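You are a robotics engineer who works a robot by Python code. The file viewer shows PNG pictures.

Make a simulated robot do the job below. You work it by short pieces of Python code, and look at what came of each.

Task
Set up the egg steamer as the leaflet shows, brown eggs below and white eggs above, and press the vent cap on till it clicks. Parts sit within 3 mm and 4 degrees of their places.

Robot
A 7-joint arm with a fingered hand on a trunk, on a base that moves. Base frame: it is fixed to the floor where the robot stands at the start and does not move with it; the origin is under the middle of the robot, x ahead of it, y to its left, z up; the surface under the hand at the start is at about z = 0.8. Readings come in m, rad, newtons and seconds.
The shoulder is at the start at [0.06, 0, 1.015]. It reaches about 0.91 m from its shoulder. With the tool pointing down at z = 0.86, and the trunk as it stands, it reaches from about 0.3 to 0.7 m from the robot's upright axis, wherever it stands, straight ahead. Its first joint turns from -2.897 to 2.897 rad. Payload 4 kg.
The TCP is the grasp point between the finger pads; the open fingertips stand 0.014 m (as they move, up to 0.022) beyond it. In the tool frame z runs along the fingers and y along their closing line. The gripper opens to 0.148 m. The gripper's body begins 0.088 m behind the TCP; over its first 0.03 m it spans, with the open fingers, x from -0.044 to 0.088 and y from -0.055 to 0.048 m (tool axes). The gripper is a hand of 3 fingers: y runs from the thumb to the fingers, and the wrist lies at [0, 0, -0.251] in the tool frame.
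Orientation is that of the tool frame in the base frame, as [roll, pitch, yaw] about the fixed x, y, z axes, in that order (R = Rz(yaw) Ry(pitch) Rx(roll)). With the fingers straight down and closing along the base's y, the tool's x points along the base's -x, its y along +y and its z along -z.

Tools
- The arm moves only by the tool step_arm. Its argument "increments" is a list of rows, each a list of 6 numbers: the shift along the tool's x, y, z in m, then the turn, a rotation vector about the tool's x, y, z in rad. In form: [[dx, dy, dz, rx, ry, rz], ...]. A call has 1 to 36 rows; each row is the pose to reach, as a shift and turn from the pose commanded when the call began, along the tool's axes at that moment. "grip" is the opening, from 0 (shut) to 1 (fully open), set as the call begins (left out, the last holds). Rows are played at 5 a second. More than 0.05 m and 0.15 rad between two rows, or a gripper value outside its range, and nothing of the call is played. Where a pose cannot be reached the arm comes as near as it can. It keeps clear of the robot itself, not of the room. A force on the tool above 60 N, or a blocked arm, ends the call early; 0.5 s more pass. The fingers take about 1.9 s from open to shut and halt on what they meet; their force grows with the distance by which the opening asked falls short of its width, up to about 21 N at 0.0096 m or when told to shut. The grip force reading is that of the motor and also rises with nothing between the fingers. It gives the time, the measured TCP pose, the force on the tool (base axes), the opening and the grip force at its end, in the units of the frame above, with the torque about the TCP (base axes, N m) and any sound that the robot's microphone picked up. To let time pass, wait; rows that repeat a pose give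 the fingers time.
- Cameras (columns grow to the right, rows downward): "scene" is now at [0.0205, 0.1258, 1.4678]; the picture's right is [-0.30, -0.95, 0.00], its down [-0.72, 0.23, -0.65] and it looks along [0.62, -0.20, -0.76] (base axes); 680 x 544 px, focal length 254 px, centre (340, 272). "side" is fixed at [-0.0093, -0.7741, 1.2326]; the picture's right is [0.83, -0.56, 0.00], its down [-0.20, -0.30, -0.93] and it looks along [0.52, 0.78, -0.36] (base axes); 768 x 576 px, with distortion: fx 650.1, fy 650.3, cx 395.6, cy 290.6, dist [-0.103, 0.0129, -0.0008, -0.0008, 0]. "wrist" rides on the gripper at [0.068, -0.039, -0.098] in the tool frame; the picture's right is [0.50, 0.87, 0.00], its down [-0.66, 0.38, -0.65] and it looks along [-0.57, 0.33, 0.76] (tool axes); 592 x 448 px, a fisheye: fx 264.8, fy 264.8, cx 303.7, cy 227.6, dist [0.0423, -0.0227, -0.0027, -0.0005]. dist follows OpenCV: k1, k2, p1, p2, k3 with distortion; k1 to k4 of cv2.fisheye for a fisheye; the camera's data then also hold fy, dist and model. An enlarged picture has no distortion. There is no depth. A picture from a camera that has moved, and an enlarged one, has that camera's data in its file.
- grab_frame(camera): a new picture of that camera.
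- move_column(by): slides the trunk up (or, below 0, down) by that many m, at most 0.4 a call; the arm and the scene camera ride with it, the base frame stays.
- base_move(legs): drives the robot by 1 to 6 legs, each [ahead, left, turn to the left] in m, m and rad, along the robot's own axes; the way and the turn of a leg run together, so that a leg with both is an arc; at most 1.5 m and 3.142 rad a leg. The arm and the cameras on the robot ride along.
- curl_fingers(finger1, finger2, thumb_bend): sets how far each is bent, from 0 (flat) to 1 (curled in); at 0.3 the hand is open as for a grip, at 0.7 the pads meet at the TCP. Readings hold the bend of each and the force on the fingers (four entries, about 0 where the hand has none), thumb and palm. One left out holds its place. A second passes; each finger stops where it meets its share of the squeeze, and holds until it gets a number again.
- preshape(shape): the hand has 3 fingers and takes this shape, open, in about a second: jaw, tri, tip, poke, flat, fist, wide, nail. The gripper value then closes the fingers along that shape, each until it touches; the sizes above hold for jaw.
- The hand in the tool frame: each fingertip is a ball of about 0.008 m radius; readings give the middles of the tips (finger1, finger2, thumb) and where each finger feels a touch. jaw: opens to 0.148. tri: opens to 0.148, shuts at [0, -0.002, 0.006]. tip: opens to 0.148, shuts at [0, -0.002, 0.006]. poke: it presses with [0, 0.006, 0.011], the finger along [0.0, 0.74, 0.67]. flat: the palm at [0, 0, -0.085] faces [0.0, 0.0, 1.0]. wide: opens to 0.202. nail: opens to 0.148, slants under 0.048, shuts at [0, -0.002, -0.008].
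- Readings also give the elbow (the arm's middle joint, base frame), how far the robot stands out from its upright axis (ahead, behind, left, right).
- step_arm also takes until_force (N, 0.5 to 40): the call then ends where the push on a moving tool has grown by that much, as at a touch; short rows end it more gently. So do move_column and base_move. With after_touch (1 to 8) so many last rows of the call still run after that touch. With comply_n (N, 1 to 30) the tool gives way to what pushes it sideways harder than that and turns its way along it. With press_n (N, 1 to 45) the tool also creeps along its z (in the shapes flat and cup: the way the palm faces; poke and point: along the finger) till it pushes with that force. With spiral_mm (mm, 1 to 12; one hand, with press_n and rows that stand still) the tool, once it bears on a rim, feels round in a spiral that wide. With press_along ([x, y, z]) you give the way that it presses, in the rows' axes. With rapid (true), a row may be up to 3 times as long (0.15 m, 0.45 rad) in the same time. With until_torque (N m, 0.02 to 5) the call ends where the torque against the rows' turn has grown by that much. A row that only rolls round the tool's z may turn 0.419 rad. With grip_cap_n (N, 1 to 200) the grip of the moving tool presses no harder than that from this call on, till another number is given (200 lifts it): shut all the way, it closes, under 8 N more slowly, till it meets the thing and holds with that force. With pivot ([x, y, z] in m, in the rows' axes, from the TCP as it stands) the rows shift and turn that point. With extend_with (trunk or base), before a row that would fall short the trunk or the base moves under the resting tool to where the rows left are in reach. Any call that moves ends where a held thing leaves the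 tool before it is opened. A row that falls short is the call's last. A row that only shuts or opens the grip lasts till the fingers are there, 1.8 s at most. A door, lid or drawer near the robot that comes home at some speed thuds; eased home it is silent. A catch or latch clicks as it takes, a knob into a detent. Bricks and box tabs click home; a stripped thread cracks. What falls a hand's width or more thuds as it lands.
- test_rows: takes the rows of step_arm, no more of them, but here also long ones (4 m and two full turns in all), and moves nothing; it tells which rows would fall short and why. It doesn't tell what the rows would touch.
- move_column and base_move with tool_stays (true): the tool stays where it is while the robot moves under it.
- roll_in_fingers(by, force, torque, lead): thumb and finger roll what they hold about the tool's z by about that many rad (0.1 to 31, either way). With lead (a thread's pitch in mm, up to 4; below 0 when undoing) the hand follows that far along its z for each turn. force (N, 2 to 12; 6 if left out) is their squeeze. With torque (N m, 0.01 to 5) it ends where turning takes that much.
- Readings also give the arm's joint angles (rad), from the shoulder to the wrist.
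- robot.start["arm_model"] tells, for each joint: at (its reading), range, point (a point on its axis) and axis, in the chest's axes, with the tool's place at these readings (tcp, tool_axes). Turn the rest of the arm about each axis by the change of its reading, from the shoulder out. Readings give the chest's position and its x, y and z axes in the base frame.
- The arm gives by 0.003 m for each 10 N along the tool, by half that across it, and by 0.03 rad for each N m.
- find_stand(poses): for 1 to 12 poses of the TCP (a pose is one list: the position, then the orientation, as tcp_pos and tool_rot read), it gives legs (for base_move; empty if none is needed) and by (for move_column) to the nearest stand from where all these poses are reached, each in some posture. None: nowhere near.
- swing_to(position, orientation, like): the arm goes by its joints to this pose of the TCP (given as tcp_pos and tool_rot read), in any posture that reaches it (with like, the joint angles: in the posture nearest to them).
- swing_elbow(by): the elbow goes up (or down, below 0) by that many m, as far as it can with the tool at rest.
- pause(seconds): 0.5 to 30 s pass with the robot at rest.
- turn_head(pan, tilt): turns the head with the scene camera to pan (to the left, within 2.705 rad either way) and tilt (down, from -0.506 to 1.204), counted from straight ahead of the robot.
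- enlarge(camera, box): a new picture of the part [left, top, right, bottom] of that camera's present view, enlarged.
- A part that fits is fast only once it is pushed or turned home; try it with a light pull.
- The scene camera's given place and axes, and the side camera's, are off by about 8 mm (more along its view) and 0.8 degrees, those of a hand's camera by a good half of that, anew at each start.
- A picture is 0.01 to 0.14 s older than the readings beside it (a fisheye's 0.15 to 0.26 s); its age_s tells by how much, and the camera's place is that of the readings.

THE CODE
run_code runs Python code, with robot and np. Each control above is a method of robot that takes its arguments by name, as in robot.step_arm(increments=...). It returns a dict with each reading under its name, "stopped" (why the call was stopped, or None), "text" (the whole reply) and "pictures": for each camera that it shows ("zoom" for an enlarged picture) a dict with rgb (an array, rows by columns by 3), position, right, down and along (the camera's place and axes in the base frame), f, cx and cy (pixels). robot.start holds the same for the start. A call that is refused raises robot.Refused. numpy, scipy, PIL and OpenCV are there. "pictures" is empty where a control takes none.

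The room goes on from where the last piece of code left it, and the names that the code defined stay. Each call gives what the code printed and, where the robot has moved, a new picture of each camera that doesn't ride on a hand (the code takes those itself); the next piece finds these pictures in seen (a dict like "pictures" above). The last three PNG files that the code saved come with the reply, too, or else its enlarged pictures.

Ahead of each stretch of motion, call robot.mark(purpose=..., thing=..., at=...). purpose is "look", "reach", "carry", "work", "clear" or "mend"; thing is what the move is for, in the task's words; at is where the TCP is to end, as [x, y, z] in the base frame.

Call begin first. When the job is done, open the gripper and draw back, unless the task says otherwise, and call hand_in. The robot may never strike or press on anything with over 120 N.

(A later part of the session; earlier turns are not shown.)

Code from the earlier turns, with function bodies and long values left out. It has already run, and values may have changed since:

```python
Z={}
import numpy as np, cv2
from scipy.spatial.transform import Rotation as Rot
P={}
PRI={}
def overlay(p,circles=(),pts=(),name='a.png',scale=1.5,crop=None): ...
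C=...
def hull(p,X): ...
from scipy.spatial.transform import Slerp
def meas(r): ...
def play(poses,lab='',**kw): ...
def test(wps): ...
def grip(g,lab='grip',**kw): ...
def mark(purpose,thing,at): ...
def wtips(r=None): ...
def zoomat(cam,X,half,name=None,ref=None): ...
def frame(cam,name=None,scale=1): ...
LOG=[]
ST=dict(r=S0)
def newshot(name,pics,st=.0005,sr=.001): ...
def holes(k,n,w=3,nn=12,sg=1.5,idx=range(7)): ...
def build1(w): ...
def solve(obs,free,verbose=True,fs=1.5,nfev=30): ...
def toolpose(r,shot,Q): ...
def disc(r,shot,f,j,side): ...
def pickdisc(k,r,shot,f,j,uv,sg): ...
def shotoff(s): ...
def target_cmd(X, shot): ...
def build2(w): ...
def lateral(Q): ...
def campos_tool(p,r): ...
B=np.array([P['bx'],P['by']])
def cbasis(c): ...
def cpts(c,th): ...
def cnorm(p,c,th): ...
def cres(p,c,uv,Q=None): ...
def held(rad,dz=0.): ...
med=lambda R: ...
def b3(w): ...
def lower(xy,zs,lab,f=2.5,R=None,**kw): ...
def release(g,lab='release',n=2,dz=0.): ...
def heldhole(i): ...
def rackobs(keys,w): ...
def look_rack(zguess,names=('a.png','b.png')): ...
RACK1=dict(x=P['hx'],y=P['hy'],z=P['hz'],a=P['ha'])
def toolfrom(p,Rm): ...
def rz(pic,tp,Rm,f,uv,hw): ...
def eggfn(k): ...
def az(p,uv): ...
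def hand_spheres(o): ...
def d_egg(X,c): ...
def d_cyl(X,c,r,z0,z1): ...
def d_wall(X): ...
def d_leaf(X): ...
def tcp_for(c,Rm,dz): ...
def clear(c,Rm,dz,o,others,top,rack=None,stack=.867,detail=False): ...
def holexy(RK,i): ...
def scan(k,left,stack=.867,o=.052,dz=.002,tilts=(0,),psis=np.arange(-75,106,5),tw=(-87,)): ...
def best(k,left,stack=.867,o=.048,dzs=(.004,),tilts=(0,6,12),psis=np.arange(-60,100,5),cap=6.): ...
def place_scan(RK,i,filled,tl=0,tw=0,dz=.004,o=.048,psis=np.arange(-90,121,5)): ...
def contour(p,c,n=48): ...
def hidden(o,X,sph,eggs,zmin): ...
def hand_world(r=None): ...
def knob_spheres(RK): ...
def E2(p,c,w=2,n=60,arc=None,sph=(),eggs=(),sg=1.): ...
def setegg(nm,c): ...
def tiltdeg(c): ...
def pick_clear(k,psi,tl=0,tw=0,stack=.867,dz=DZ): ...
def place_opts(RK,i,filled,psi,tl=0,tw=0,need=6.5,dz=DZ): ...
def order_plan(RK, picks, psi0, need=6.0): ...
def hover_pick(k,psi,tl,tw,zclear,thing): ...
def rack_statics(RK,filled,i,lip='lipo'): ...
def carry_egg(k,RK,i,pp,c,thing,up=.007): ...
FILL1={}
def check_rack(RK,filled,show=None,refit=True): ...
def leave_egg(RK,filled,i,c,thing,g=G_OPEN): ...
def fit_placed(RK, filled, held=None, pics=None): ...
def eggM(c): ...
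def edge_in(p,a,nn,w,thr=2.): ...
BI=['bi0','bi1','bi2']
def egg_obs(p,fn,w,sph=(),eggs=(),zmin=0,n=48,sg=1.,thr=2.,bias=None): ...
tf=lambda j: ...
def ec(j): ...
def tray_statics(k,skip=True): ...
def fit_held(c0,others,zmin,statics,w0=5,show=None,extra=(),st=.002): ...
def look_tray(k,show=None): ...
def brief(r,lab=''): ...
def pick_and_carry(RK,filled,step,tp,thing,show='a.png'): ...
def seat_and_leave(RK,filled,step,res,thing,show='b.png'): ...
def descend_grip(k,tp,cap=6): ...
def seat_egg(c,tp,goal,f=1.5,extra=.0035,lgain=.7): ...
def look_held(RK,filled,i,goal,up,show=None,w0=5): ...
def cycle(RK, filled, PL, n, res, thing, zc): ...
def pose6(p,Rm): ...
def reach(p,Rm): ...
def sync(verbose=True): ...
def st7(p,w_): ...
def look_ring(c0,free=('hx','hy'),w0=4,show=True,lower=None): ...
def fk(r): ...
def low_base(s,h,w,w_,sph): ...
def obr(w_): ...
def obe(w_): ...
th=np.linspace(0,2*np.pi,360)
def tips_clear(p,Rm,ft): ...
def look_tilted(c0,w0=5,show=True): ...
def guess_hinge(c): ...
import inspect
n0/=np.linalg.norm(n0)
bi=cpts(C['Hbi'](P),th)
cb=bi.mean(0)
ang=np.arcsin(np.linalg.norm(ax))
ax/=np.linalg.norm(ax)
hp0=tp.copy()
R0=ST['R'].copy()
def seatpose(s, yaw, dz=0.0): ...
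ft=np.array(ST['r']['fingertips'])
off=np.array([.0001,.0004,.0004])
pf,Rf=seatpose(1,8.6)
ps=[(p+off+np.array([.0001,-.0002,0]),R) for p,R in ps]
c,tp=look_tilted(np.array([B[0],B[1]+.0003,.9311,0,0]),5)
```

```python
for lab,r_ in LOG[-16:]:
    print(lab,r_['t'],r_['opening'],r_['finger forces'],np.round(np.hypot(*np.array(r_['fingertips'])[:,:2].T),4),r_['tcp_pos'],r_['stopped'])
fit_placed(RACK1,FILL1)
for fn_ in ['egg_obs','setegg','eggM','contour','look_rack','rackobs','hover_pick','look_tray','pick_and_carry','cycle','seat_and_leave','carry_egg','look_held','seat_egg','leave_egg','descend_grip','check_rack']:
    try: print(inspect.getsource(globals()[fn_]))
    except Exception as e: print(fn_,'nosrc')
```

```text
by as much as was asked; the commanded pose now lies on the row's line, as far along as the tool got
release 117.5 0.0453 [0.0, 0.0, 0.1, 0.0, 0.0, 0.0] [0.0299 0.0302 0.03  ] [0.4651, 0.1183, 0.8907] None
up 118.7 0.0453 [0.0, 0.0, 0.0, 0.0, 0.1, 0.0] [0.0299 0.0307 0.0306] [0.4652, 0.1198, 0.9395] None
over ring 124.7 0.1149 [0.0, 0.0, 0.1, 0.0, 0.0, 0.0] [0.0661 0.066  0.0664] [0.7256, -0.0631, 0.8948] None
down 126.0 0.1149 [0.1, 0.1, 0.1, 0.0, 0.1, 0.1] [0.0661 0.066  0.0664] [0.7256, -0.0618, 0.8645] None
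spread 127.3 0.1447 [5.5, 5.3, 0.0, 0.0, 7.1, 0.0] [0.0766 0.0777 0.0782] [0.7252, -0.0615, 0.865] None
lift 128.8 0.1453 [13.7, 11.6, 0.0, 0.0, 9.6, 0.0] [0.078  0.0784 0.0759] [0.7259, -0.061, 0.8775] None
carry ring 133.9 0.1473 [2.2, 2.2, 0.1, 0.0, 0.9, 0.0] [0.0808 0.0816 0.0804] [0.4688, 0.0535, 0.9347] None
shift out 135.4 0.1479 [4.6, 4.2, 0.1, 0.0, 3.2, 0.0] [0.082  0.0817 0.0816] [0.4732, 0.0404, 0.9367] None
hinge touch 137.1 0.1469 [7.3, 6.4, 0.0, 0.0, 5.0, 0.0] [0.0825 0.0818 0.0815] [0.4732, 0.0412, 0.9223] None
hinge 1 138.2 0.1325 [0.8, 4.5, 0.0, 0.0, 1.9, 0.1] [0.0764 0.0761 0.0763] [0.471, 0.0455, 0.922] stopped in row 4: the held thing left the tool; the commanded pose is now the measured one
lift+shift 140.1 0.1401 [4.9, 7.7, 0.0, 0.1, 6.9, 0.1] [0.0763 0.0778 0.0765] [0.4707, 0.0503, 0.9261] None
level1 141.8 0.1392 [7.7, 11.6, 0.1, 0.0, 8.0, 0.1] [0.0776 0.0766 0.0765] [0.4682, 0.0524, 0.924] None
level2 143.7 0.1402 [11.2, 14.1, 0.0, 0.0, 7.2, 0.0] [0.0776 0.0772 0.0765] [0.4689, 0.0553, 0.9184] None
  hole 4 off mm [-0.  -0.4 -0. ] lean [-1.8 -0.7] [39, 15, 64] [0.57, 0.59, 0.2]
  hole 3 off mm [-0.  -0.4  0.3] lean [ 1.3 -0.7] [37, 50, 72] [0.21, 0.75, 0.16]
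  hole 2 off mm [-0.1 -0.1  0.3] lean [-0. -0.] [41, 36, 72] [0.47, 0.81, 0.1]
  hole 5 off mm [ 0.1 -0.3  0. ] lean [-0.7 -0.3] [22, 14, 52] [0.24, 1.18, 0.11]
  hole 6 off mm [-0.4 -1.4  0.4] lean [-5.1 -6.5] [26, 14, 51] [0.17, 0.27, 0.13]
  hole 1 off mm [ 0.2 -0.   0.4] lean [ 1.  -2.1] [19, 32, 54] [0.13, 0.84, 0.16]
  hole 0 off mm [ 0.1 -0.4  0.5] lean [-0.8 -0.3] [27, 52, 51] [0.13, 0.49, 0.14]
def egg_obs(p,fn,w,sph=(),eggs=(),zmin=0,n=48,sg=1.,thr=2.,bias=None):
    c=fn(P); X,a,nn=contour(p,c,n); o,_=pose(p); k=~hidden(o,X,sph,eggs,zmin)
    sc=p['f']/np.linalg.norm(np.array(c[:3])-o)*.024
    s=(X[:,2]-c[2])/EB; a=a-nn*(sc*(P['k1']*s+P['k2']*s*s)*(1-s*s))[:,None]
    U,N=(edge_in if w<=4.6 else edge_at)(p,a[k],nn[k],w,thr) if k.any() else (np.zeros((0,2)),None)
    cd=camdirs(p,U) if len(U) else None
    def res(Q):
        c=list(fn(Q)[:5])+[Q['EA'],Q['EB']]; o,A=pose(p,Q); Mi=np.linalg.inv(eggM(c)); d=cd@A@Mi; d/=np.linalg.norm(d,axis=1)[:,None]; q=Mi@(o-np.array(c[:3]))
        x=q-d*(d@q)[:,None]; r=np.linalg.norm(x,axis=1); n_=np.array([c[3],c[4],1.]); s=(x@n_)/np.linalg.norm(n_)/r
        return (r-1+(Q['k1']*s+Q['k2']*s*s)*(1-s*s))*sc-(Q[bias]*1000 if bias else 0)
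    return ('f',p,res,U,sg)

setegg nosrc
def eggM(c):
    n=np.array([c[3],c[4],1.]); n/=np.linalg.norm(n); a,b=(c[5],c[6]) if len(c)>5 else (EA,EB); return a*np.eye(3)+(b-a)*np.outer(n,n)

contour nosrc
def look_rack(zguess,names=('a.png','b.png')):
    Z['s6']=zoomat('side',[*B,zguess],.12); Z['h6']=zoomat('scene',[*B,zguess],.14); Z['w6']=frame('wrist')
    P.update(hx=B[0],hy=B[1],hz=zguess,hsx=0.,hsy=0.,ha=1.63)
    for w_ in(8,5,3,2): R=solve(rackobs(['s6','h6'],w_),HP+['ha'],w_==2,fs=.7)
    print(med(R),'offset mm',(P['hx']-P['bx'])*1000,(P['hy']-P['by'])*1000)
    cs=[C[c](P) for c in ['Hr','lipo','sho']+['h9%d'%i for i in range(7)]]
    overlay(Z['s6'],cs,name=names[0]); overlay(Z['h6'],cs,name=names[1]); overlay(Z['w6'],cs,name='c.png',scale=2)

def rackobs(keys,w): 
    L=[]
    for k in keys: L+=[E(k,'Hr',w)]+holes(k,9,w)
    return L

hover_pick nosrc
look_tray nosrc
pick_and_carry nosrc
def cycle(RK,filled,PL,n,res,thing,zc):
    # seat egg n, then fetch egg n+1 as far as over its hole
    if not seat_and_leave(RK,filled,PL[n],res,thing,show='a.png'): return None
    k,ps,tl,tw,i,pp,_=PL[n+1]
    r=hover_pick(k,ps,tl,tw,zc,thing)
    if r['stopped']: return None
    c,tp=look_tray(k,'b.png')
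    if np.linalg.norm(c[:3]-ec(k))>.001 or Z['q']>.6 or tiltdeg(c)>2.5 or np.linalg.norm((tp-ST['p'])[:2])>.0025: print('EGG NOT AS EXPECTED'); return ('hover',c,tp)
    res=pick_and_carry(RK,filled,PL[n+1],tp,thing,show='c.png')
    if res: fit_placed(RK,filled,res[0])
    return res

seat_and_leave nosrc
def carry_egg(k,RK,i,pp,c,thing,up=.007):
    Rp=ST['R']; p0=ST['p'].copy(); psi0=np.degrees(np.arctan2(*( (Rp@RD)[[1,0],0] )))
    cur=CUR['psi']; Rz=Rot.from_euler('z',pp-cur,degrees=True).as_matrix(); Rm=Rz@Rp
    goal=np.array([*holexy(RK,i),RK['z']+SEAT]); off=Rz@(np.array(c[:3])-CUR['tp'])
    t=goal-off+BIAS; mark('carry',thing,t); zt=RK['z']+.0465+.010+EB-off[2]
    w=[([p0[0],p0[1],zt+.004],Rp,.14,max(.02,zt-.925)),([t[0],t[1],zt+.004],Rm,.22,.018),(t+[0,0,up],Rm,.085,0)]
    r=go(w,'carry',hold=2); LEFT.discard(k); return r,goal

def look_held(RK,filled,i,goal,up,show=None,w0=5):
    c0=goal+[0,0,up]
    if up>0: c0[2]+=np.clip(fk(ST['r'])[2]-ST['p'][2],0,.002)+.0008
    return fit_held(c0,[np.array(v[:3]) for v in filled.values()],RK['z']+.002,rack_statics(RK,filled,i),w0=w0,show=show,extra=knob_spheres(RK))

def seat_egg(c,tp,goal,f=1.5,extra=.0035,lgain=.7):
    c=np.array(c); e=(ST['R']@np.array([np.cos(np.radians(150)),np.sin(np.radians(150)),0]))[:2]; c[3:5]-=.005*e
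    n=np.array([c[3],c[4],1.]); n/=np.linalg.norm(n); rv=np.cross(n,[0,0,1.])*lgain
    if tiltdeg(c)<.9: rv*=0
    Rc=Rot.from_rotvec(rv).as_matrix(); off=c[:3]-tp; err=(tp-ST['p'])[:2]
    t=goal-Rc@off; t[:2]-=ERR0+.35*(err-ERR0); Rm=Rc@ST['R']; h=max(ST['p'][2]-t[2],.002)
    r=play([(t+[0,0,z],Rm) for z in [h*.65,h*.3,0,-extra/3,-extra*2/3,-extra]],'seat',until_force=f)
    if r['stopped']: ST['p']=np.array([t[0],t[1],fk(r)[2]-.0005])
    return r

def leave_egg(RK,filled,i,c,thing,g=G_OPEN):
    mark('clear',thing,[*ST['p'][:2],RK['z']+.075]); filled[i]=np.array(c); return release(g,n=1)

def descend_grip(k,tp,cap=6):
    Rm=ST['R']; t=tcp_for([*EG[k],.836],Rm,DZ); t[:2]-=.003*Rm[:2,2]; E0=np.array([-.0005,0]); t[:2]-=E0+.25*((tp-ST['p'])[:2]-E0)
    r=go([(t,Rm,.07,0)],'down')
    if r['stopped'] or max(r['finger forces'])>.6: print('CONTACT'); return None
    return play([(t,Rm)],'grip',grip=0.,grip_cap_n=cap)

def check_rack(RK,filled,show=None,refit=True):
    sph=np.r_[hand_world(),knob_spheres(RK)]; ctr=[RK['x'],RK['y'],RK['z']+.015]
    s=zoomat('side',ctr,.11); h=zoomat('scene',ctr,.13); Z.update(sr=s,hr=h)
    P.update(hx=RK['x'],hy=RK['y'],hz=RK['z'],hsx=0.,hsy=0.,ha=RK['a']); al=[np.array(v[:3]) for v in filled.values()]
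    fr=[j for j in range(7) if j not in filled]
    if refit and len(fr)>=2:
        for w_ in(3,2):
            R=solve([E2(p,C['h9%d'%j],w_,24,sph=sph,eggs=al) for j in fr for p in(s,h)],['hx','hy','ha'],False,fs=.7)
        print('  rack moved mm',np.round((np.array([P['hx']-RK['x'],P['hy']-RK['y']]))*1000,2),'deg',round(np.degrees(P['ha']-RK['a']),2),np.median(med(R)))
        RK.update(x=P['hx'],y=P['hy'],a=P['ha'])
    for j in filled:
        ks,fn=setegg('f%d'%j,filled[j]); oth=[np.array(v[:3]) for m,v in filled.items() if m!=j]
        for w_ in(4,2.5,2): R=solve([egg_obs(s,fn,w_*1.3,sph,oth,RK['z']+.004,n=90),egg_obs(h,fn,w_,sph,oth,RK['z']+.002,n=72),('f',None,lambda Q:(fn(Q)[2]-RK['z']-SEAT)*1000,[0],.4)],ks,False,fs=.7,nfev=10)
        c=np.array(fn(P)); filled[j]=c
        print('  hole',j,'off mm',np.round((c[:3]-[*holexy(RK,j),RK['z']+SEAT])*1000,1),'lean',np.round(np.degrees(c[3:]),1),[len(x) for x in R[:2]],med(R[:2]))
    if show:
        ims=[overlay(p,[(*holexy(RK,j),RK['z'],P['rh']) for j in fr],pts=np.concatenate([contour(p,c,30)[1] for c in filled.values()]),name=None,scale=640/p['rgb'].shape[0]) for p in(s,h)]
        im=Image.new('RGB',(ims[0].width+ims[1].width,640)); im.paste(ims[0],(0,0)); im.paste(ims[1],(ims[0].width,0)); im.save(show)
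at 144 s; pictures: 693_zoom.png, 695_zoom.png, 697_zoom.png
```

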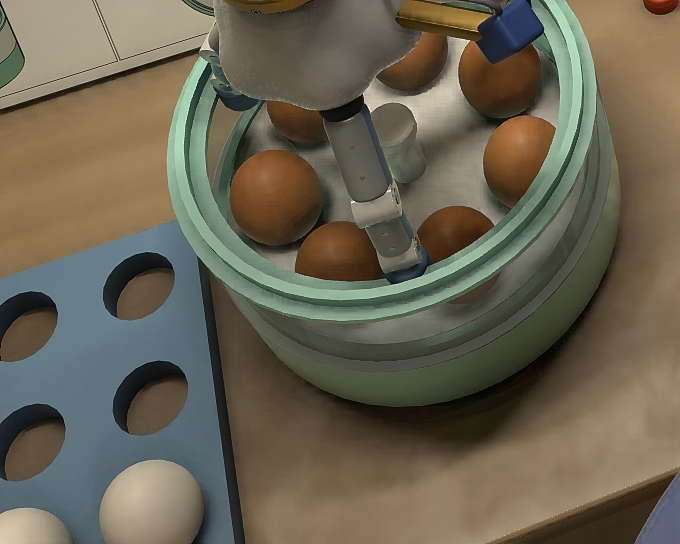

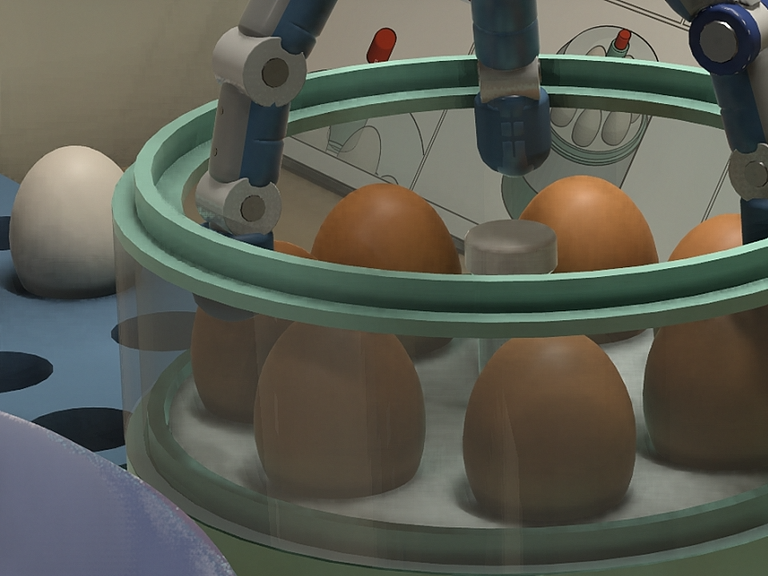

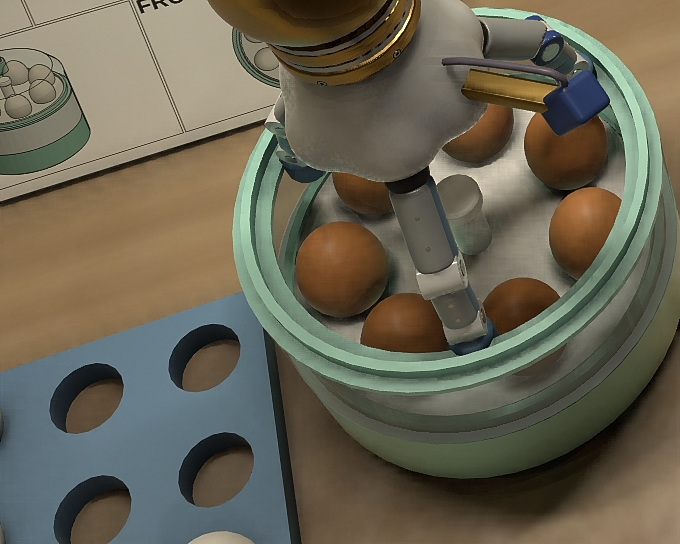

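```python
p0=ST['p'].copy(); Rm=ST['R'].copy()
mark('clear','ring',p0+[0,0,.014])
r=play([(p0+[0,0,z],Rm) for z in(0,.001,.005,.010,.0135,.014)],'let go',grip=.90)
print(r['fingertips'],wtips())
```

```text
let go t=144.7 fk [0.4691 0.0543 0.9191] F [-0.5, -1.0, -0.7] open 0.1243 gf 0.1 ff [0.0, 1.5, 0.0] stop stopped in row 2: the held thing left the tool; the commande 
[[0.064, 0.0362, 0.0068], [-0.0662, 0.0381, 0.0043], [0.0004, -0.074, 0.0047]] [[ 0.3955  0.0546  0.9101]
 [ 0.5078  0.1205  0.9114]
 [ 0.5049 -0.0096  0.9194]]
at 145 s; pictures: scene, side
```

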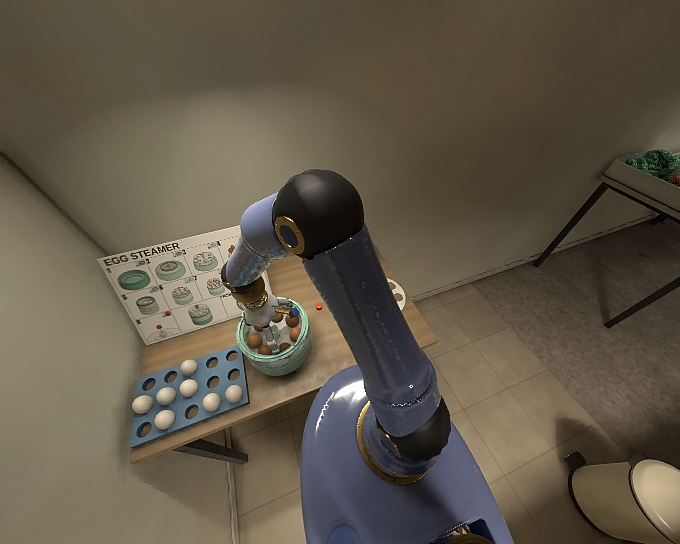

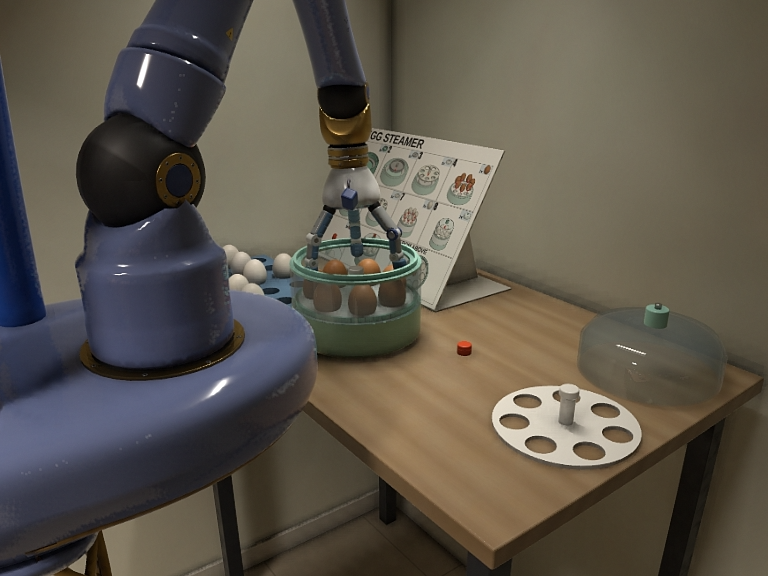

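```python
sync()
print(ST['r']['text'])
c,tp=look_tilted(np.array([B[0],B[1]+.0003,.9311,0,0]),4)
```

```text
sync [0.4684 0.0538 0.9189] was [0.4688 0.0551 0.9189] rot [ 1.2  1.4 -0.3] res 0.0016895568774163428
t: 144.7
tcp_pos: [0.4688, 0.0551, 0.9189]
tool_rot: [-3.071, -0.008, -2.627]
wrist_force: [-0.5, -1.0, -0.7]
wrist_torque: [0.02, 0.02, -0.01]
opening: 0.1243
grasp_force: 0.1
shape: jaw
bend: [0.35, 0.33, 0.37]
finger forces: [0.0, 1.5, 0.0, 0.1, 0.0, 0.0]
fingertips: [[0.064, 0.0362, 0.0068], [-0.0662, 0.0381, 0.0043], [0.0004, -0.074, 0.0047]]
touch: [-, [-0.0739, 0.042, -0.0068], -]
joint angles: [-0.4, 0.49, 0.232, 2.021, -0.284, 0.677, -1.251]
elbow: [0.2932, -0.0787, 1.4028]
joints allow a turn about the tool's z of: [5.411, -2.443]
trunk travel left (down, up): [-0.56, 0.03]
robot x, y, heading: [0.062, -0.1581, 0.002]
stands out: [0.46, 0.342, 0.318, 0.298]
chest position: [0.0631, -0.1602, 1.1246]
chest axes: [[1.0, 0.0032, -0.0001], [-0.0032, 1.0, -0.0001], [0.0001, 0.0001, 1.0]]
head pan, tilt: [-0.305, 0.864]
stopped in row 2: the held thing left the tool; the commanded pose is now the measured one
  ring [0.4679 0.0548 0.9307] tilt 0.0 toward 88 [0.09, 0.07, 0.04, 0.13, 0.12, 0.32, 0.09] hand [0.4678 0.0533 0.9191]
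  low edge gap to lip mm 0.2 (least near it 0.2) low z 0.8586699675265247 high z 0.8586865327180293 bottom centre off [0.6 1. ] tips [2.8, 5.9, 6.3]
   ['fingertips: [[0.064, 0.0362, 0.0068], [-0.0662, 0.0381, 0.0043], [0.0004, -0.074, 0.0047]]', 'touch: [-, [-0.0739, 0.042, -0.0068], -]']
at 145 s; pictures: scene, side, a.png, b.png
```

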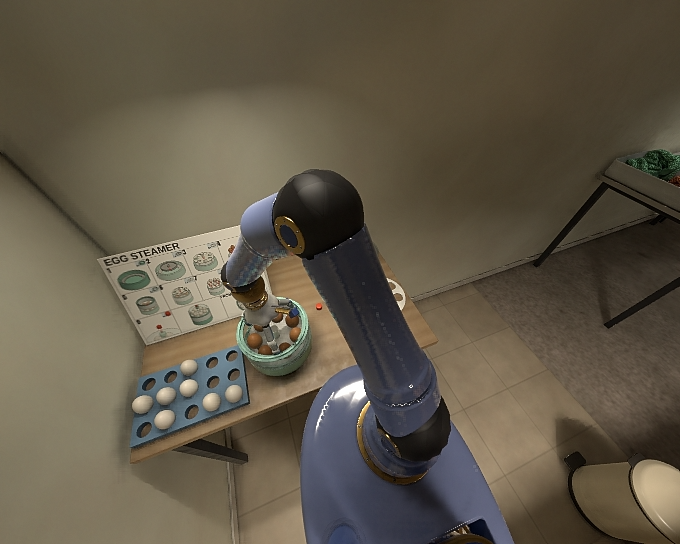

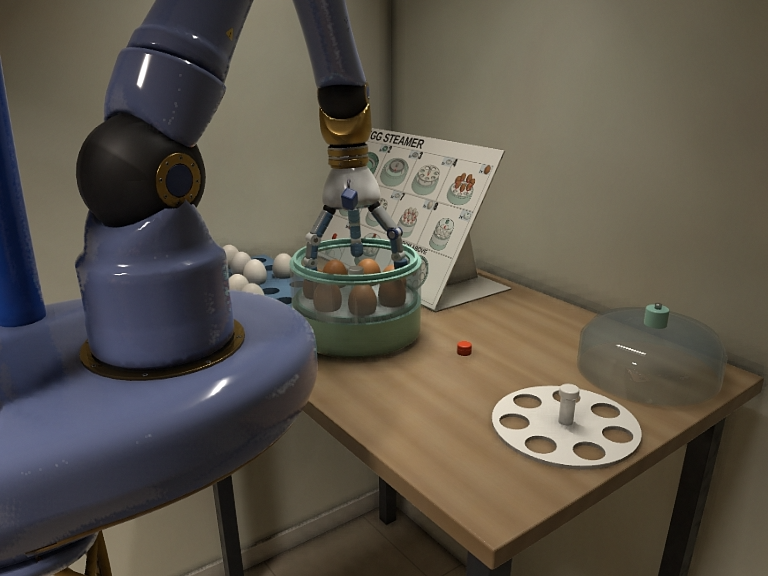

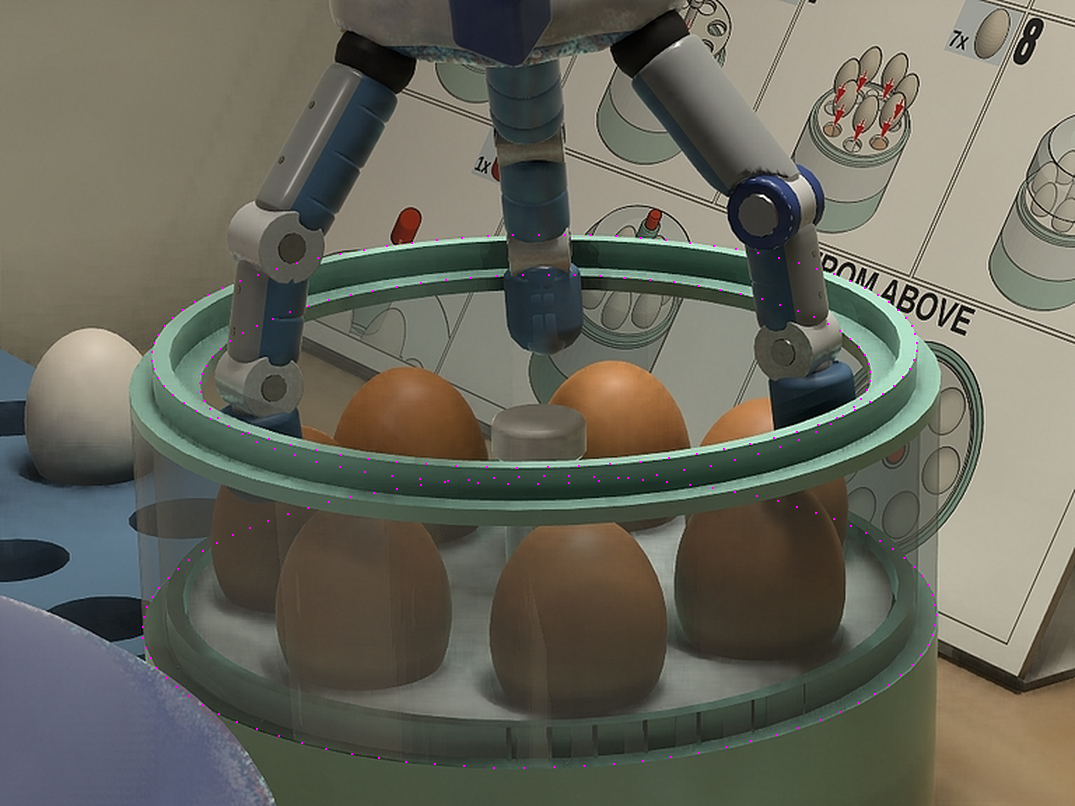

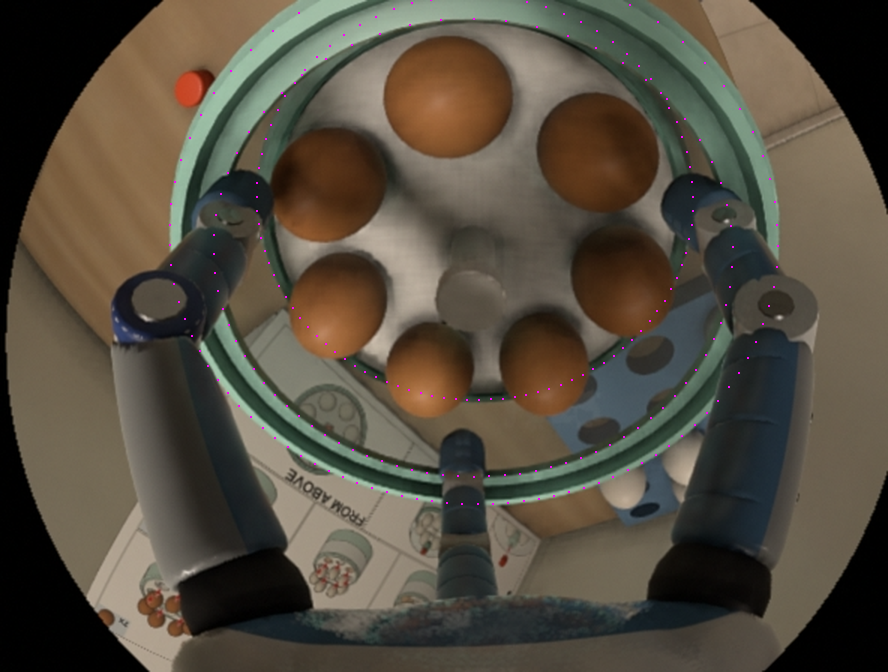

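```python
c6=FILL1[6].copy(); n6=np.array([c6[3],c6[4],1.]); n6/=np.linalg.norm(n6); u6=-n6[:2]/np.linalg.norm(n6[:2]); cc=c6[:3]+n6*.0135
tipT=np.r_[cc[:2]-u6*.0030,cc[2]+.0233]; print(u6,cc,tipT)
Rm=Rot.from_euler('z',-17.5,degrees=True).as_matrix()@ST['R']
tipt=np.array([-.0525,.0303,.0065])
pT=tipT-Rm@tipt; print(pT)
ft=np.array([[.0525,.0303,.0065],tipt,[0,-.0606,.006]]); print(tips_clear(pT,Rm,ft),tips_clear(pT+np.r_[u6*.005,0],Rm,ft))
p0=ST['p'].copy(); R0_=ST['R'].copy(); hov=pT+[0,0,.005]
mark('mend','leaning brown egg',hov)
sl=Slerp([0,1],Rot.from_matrix([R0_,Rm]))
rows=[(p0+[0,0,.001],R0_),(p0+[0,0,.006],R0_)]+[(np.r_[p0[:2]+(hov-p0)[:2]*s,z],sl(s).as_matrix()) for s,z in[(.1,p0[2]+.011),(.4,hov[2]+.003),(.75,hov[2]+.002),(.95,hov[2]+.0005),(1,hov[2]),(1,hov[2]),(1,hov[2])]]
print(hov-p0)
r=play(rows,'over egg 6',grip=.70)
print(r['fingertips'],r['touch'])
c,tp=look_tilted(np.array([B[0],B[1]+.001,.9307,0,0]),4)
fit_placed(RACK1,FILL1)
```

```text
[0.6173 0.7867] [0.513  0.0944 0.8916] [0.5112 0.092  0.9149]
[0.466  0.0521 0.9239]
[7.8, -0.8, 12.9] [5.0, -1.2, 10.8]
[-0.0024 -0.0017  0.01  ]
over egg 6 t=146.9 fk [0.4675 0.0518 0.9289] F [-0.05, -0.14, 0.03] open 0.1034 gf 0.1 ff [0.0, 0.0, 0.0] stop  
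Traceback (most recent call last):
  File "code88", line 13, in <module>
    print(r['fingertips'],r['touch'])
                          ~^^^^^^^^^
KeyError: 'touch'
at 147 s; pictures: scene, side
```

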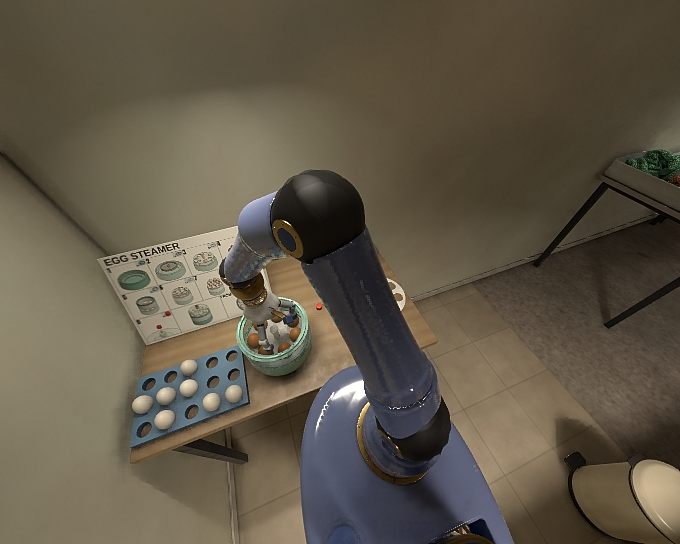

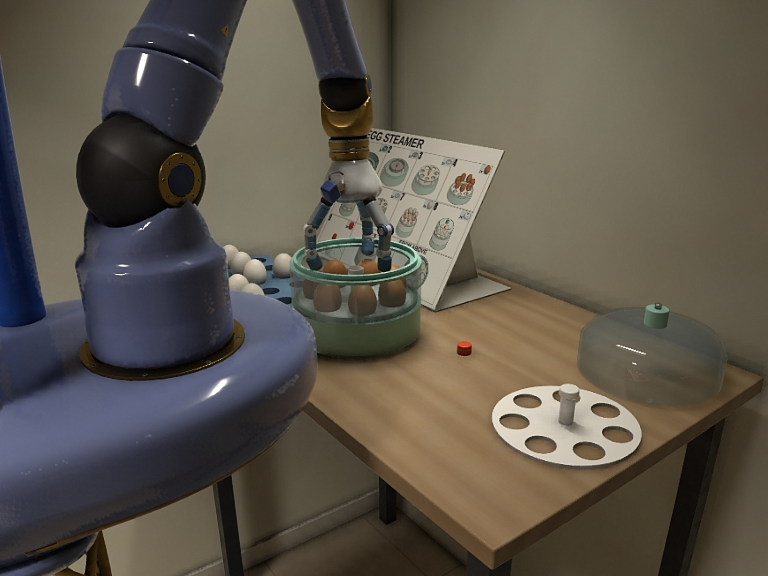

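```python
print(ST['r']['fingertips'])
c,tp=look_tilted(np.array([B[0],B[1]+.001,.9307,0,0]),4,show=False)
fit_placed(RACK1,FILL1)
tw_=tp+np.array(ST['r']['fingertips'])@ST['R'].T; print(tw_)
g6=np.array([*holexy(RACK1,6),.895])
s=zoomat('side',g6,.04); w=zoomat('wrist',g6,.05); h=zoomat('scene',g6,.05)
def show_eggs(ps,names,extra=None,sc=1.2):
    for p,nm in zip(ps,names):
        pts=[contour(p,c_,40)[1] for c_ in FILL1.values()]
        if extra is not None: pts+=[contour(p,[*x,0,0,.008,.008],20)[1] for x in extra]
        overlay(p,[],pts=np.concatenate(pts),name=nm,scale=sc)
show_eggs([s,w,h],['a.png','b.png','c.png'],tw_)
```

```text
[[0.0522, 0.0288, 0.0057], [-0.0499, 0.0301, 0.0061], [0.0002, -0.0596, 0.0058]]
  ring [0.468  0.0548 0.9307] tilt 0.0 toward 27 [0.08, 0.08, 0.05, 0.12, 0.11, 0.27, 0.1] hand [0.4661 0.0524 0.9294]
  low edge gap to lip mm 0.5 (least near it 0.1) low z 0.8586453053536129 high z 0.8586745115620433 bottom centre off [0.6 1.1] tips [13.4, 5.5, 17.6]
   ['fingertips: [[0.0522, 0.0288, 0.0057], [-0.0499, 0.0301, 0.0061], [0.0002, -0.0596, 0.0058]]']
  hole 4 off mm [-0.  -0.5  0.2] lean [-1.  -1.9] [39, 14, 40] [0.18, 0.26, 0.09]
  hole 3 off mm [ 0.  -0.3  0.3] lean [ 0.3 -1.6] [37, 40, 70] [0.27, 0.95, 0.17]
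  hole 2 off mm [-0.  -0.2  0.3] lean [-0.  -3.3] [38, 50, 72] [0.33, 0.69, 0.13]
  hole 5 off mm [ 0.  -0.4  0.2] lean [-0.9 -0.5] [21, 20, 51] [0.26, 0.72, 0.14]
  hole 6 off mm [-0.5 -1.7  0.3] lean [ -5.7 -10.5] [18, 14, 42] [0.12, 0.26, 0.14]
  hole 1 off mm [ 0.1 -0.1  0.1] lean [0.8 0.5] [20, 26, 39] [0.34, 0.53, 0.1]
  hole 0 off mm [ 0.1 -0.4  0.4] lean [-0.6  0.5] [25, 35, 51] [0.13, 0.34, 0.17]
[[ 0.4091  0.0694  0.9222]
 [ 0.5087  0.0917  0.9208]
 [ 0.4783 -0.0062  0.9278]]
at 147 s; pictures: a.png, b.png, c.png
```

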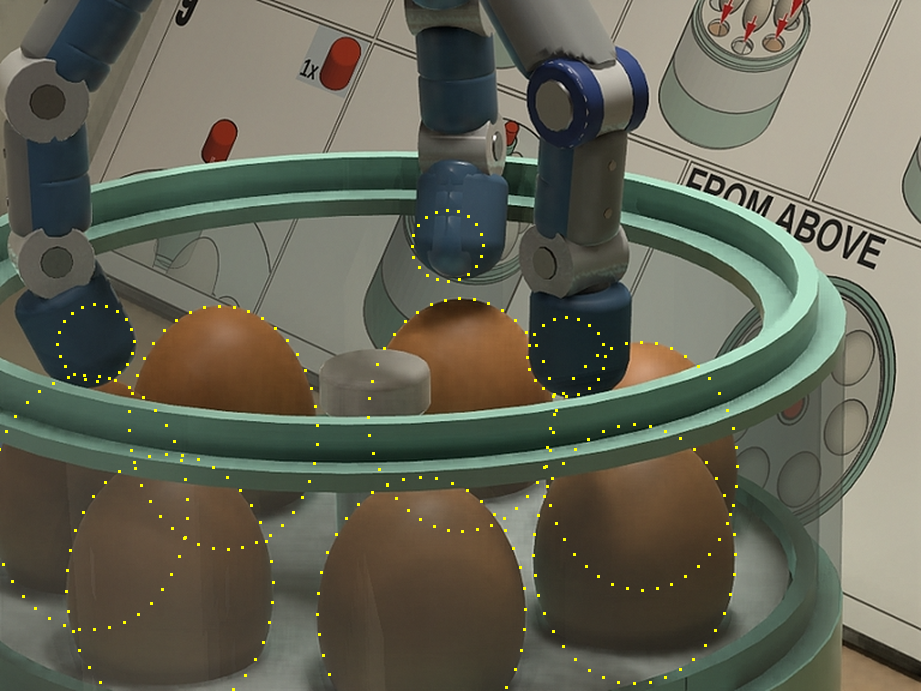

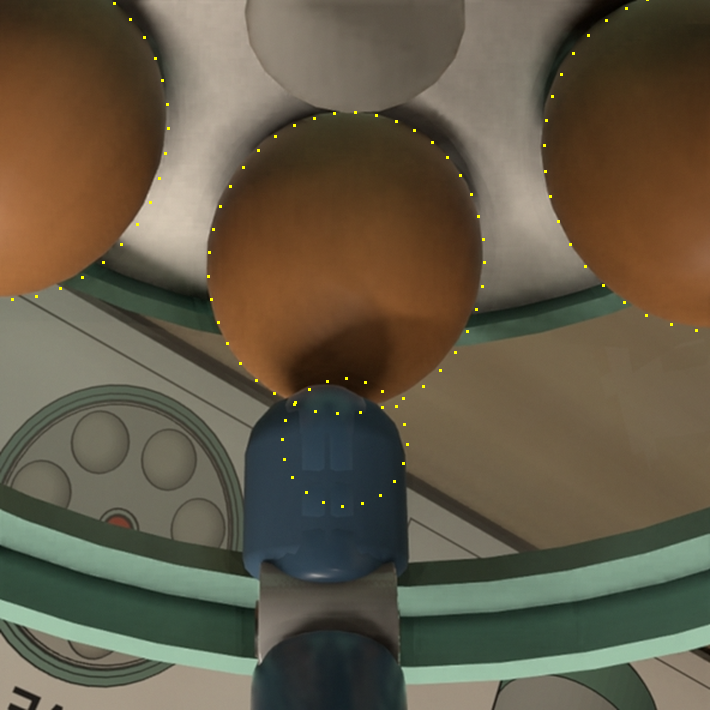

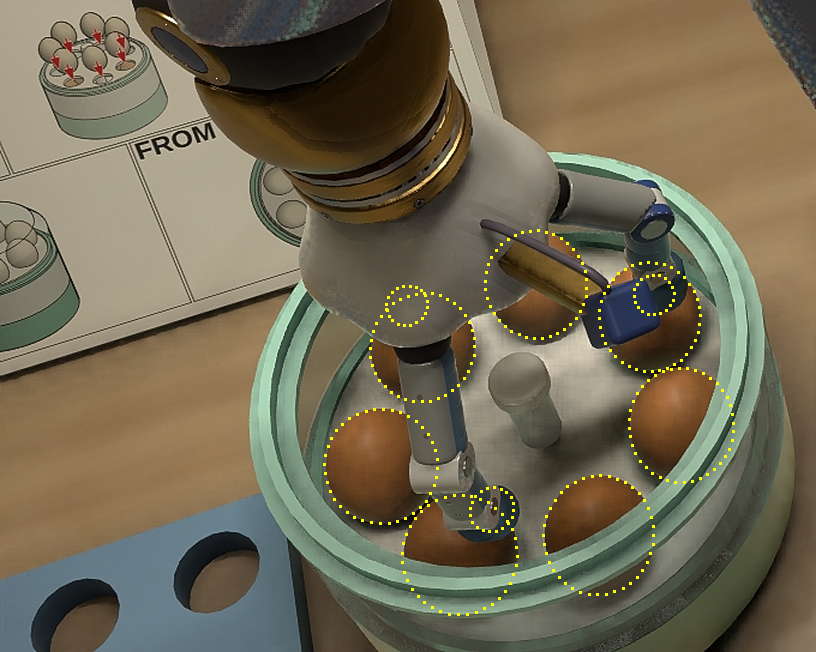

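```python
def ring_spheres(cx,cy,zt):
    t=np.linspace(0,2*np.pi,110,endpoint=False); S=[]
    for r_,z_,rad in((.0870,zt-.0105,.0037),(.0930,zt-.0035,.004),(.0930,zt-.0105,.004),(.0985,zt-.0105,.0037)):
        S.append(np.c_[cx+r_*np.cos(t),cy+r_*np.sin(t),np.full(len(t),z_),np.full(len(t),rad)])
    return np.concatenate(S)
RING=np.array([.4680,.0548,.9307])
def hand_sph2():
    S=hand_world(); X=fk(ST['r'])+np.array([-.0012,0,0])+np.array(ST['r']['fingertips'])@meas(ST['r'])[1].T
    return np.r_[S,np.c_[X,np.full(3,.0115)]]
def fit_all(RK,filled,ring=RING,cams=('wrist','side','scene'),show=None,soft=.25,nm='J'):
    sph=np.r_[hand_sph2(),knob_spheres(RK),ring_spheres(*ring)]; ctr=[RK['x'],RK['y'],RK['z']+.02]
    w=frame('wrist'); Z['wl']=w; fs_=frame('side'); fh=frame('scene')
    PW={j:zoomat('wrist',filled[j][:3],.036,ref=w) for j in filled} if 'wrist' in cams else {}
    s=zoomat('side',ctr,.105,ref=fs_); h=zoomat('scene',ctr,.115,ref=fh); Z.update(sl=s,hl=h,PW=PW)
    sh=newshot('wl',[w]+list(PW.values()),st=.002,sr=.002); shh=newshot('hl',[h],st=.001,sr=.001); shs=newshot('sl',[s],st=.0003,sr=.0003)
    K={};F={}
    for j in filled: K[j],F[j]=setegg('%s%d'%(nm,j),filled[j])
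    for k in('ox','oy','oz'): P[k]=0.; PRI[k]=(0,.0005)
    for b in BI: P[b]=0.
    def con(Q,j):
        c=np.array(F[j](Q)); n=np.array([c[3],c[4],1.]); n/=np.linalg.norm(n)
        return (c[:3]-np.array([*holexy(RK,j),RK['z']+.0143-.0065])-.0065*n-[Q['ox'],Q['oy'],Q['oz']])*1000
    def ob(j,k_):
        oth=[np.array(v[:3]) for m,v in filled.items() if m!=j]; zm=RK['z']+.004
        L=[egg_obs(s,F[j],2.5*k_,sph,oth,zm+.003,n=90,bias='bi1'),egg_obs(h,F[j],2*k_,sph,oth,zm,n=60,bias='bi2',sg=1.5)]
        if j in PW: L.append(egg_obs(PW[j],F[j],4.5*k_,sph,oth,zm,n=90,bias='bi0',sg=1.5))
        return L+[('f',None,lambda Q:con(Q,j),[0],soft/3)]
    shots=(sh if PW else [])+shh+shs
    for k_ in(2.5,1.5): solve([o for j in filled for o in ob(j,k_)],shots,False,fs=.6,nfev=6)
    for k_ in(1.5,1):
        for j in filled: solve(ob(j,k_),K[j],False,fs=.6,nfev=6)
    O={j:ob(j,1) for j in filled}
    R=solve([o for j in filled for o in O[j]],shots+BI+['ox','oy','oz']+sum(K.values(),[]),False,fs=.6,nfev=8); i=0
    for j in filled:
        c=np.array(F[j](P)); filled[j]=c; Rj=R[i:i+len(O[j])-1]; i+=len(O[j])
        print('  hole',j,'off mm',np.round((c[:3]-[*holexy(RK,j),RK['z']+.0143])*1000,1),'lean',np.round(np.degrees(c[3:]),1),'= %.1f'%tiltdeg(c),[len(x) for x in Rj],med(Rj))
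    tp=toolfrom(w,meas(ST['r'])[1]); print('  common',np.round([P[k]*1000 for k in('ox','oy','oz')],2),'hand',tp,'cmd',ST['p'])
    if show is not None:
        j=show; 
        overlay(s,pts=np.concatenate([O[m][0][3] for m in filled]),name='a.png',scale=1.4); overlay(h,pts=np.concatenate([O[m][1][3] for m in filled]),name='c.png',scale=1.3)
        if PW: overlay(PW[j],pts=O[j][2][3],name='b.png',scale=1.2)
    return tp
import time; t0=time.time()
tp=fit_all(RACK1,FILL1,show=6); print(time.time()-t0)
```

```text
hole 4 off mm [-0.1 -0.2 -0.1] lean [-0.3 -1.2] = 1.2 [26, 11, 45] [0.13, 0.19, 0.28]
  hole 3 off mm [ 0.  -0.3  0. ] lean [ 0.6 -1.6] = 1.7 [35, 23, 90] [0.15, 0.09, 0.26]
  hole 2 off mm [-0.  -0.2 -0.1] lean [ 0.4 -1.2] = 1.2 [30, 26, 90] [0.2, 0.13, 0.21]
  hole 5 off mm [-0.  -0.2 -0.1] lean [ 0.1 -0.5] = 0.5 [15, 17, 64] [0.17, 0.09, 0.28]
  hole 6 off mm [-0.6 -1.5  0.2] lean [ -5.4 -12.2] = 13.2 [13, 12, 47] [0.1, 0.07, 0.24]
  hole 1 off mm [ 0.1 -0.1 -0. ] lean [1.3 0.4] = 1.3 [10, 12, 44] [0.08, 0.15, 0.17]
  hole 0 off mm [-0.  -0.1  0.1] lean [0.2 0.3] = 0.4 [27, 29, 64] [0.15, 0.13, 0.22]
  common [-0.05 -0.12 -0.03] hand [0.4661 0.0523 0.9294] cmd [0.466  0.0521 0.9289]
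28.74696946144104
at 147 s; pictures: a.png, c.png, b.png
```

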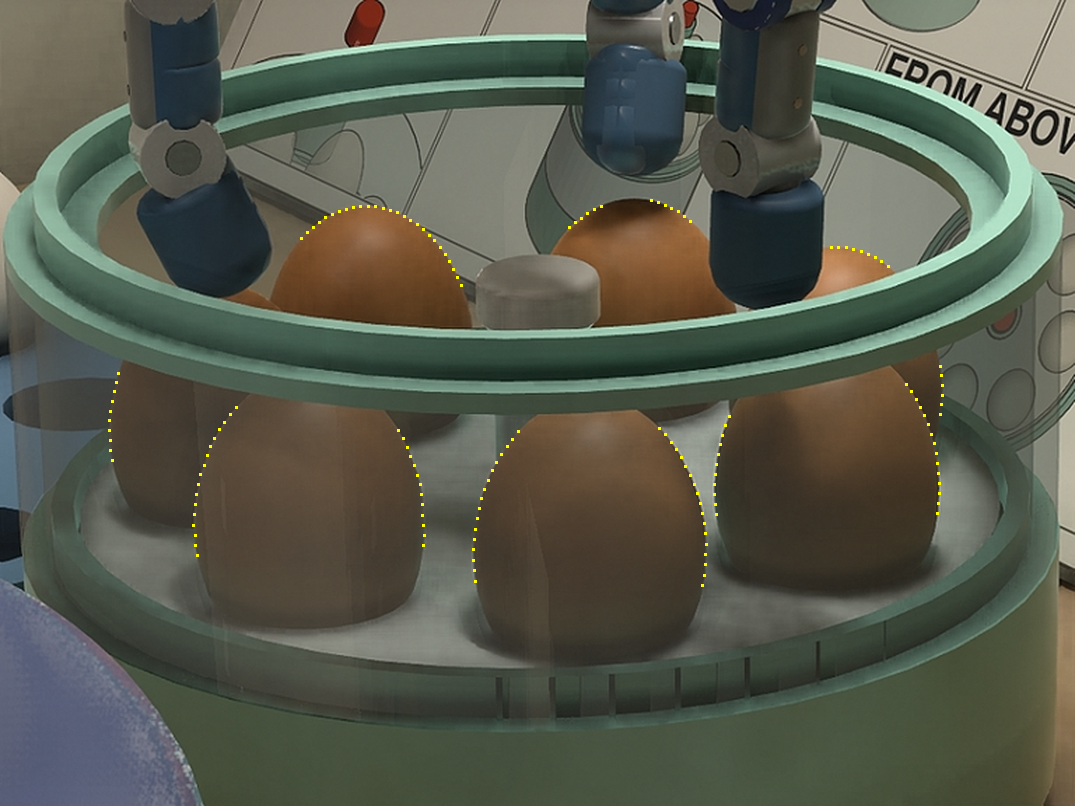

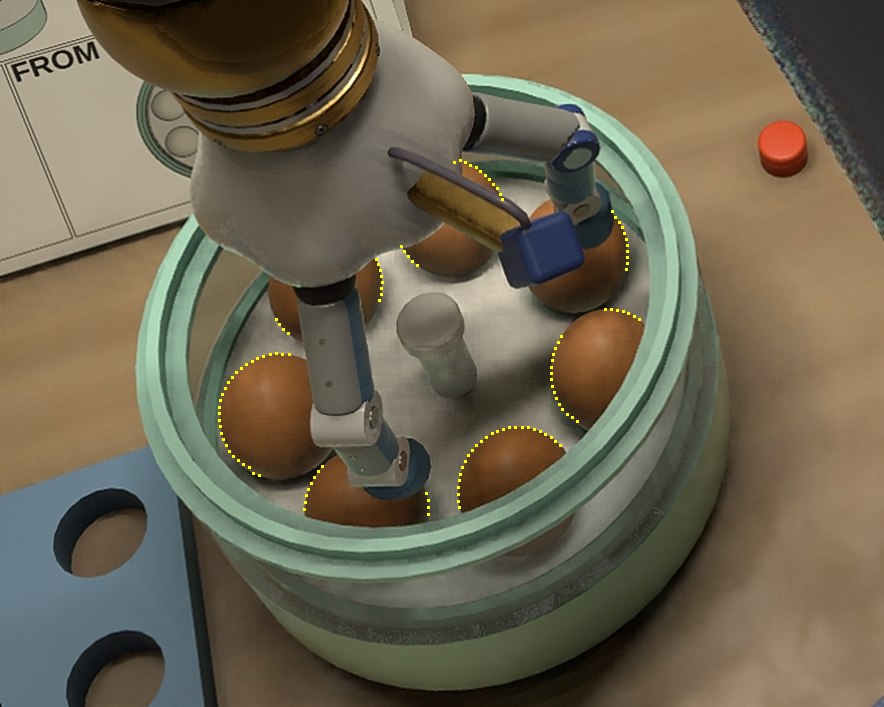

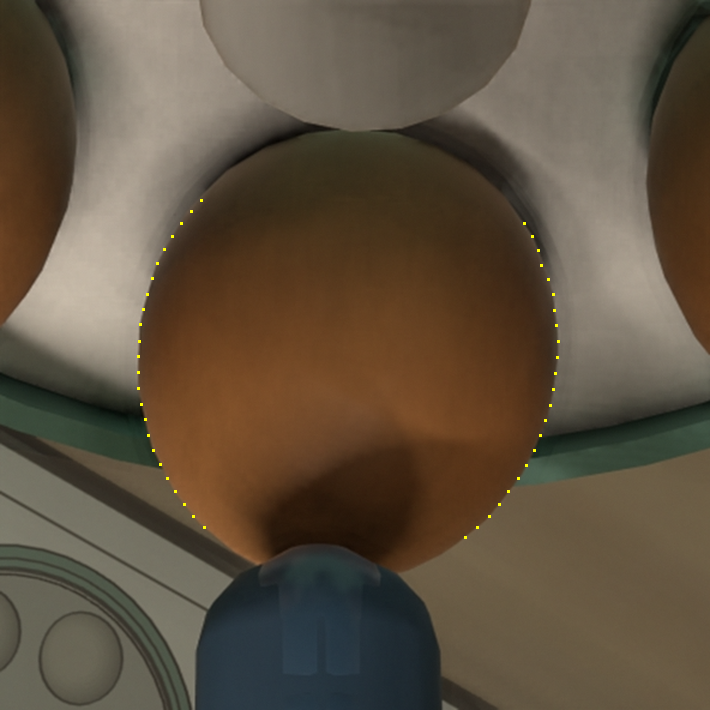

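```python
c6=FILL1[6].copy(); n6=np.array([c6[3],c6[4],1.]); n6/=np.linalg.norm(n6); u6=-n6[:2]/np.linalg.norm(n6[:2]); cc=c6[:3]+n6*.0135
Rm=ST['R']; tipt=np.array([-.0517,.0298,.006]); now=tp+Rm@tipt
start=np.r_[cc[:2]-u6*.0045,cc[2]+.0231+.0005]; d=start-now; print(now,start,d,u6)
p0=ST['p'].copy(); pT=p0+d
ft=np.array([[.0517,.0298,.006],tipt,[0,-.0597,.006]]); print(tips_clear(tp+d,Rm,ft),tips_clear(tp+d+np.r_[u6*.008,0],Rm,ft))
mark('mend','leaning brown egg',pT+np.r_[u6*.008,0])
rows=[(np.r_[p0[:2]+d[:2]*.6,pT[2]+.004],Rm)]+[(pT+[0,0,z],Rm) for z in(.0025,.0015,.0007,0,-.0006,-.0012,-.0018,-.0024)]
r=play(rows,'touch egg',until_force=1.2)
print(r['text'])
```

```text
[0.5106 0.0917 0.9209] [0.5109 0.0889 0.9151] [ 0.0004 -0.0028 -0.0058] [0.4051 0.9143]
[9.5, -0.0, 12.5] [4.7, -1.2, 9.9]
touch egg t=148.9 fk [0.4684 0.0497 0.9232] F [-0.8, 0.3, 1.1] open 0.1034 gf 0.1 ff [0.0, 0.7, 0.0] stop stopped in row 7: the force on the tool changed by as much a 
t: 148.9
tcp_pos: [0.4662, 0.0493, 0.9226]
tool_rot: [-3.073, -0.007, -2.929]
wrist_force: [-0.8, 0.3, 1.1]
wrist_torque: [0.04, -0.04, -0.02]
opening: 0.1034
grasp_force: 0.1
shape: jaw
bend: [0.42, 0.42, 0.42]
finger forces: [0.0, 0.7, 0.0, 0.1, 0.0, 0.0]
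fingertips: [[0.0522, 0.0288, 0.0057], [-0.0499, 0.0301, 0.0061], [0.0002, -0.0596, 0.0058]]
touch: [-, [-0.052, 0.0354, 0.014], -]
joint angles: [-0.435, 0.478, 0.175, 2.016, -0.222, 0.696, -1.012]
elbow: [0.2878, -0.0759, 1.4072]
joints allow a turn about the tool's z of: [5.061, -2.793]
trunk travel left (down, up): [-0.56, 0.03]
robot x, y, heading: [0.062, -0.1581, 0.002]
stands out: [0.472, 0.342, 0.318, 0.298]
chest position: [0.0631, -0.1602, 1.1246]
chest axes: [[1.0, 0.0032, 0.0], [-0.0032, 1.0, -0.0001], [0.0, 0.0001, 1.0]]
head pan, tilt: [-0.305, 0.864]
stopped in row 7: the force on the tool changed by as much as was asked; the commanded pose now lies on the row's line, as far along as the tool got
at 149 s; pictures: scene, side
```

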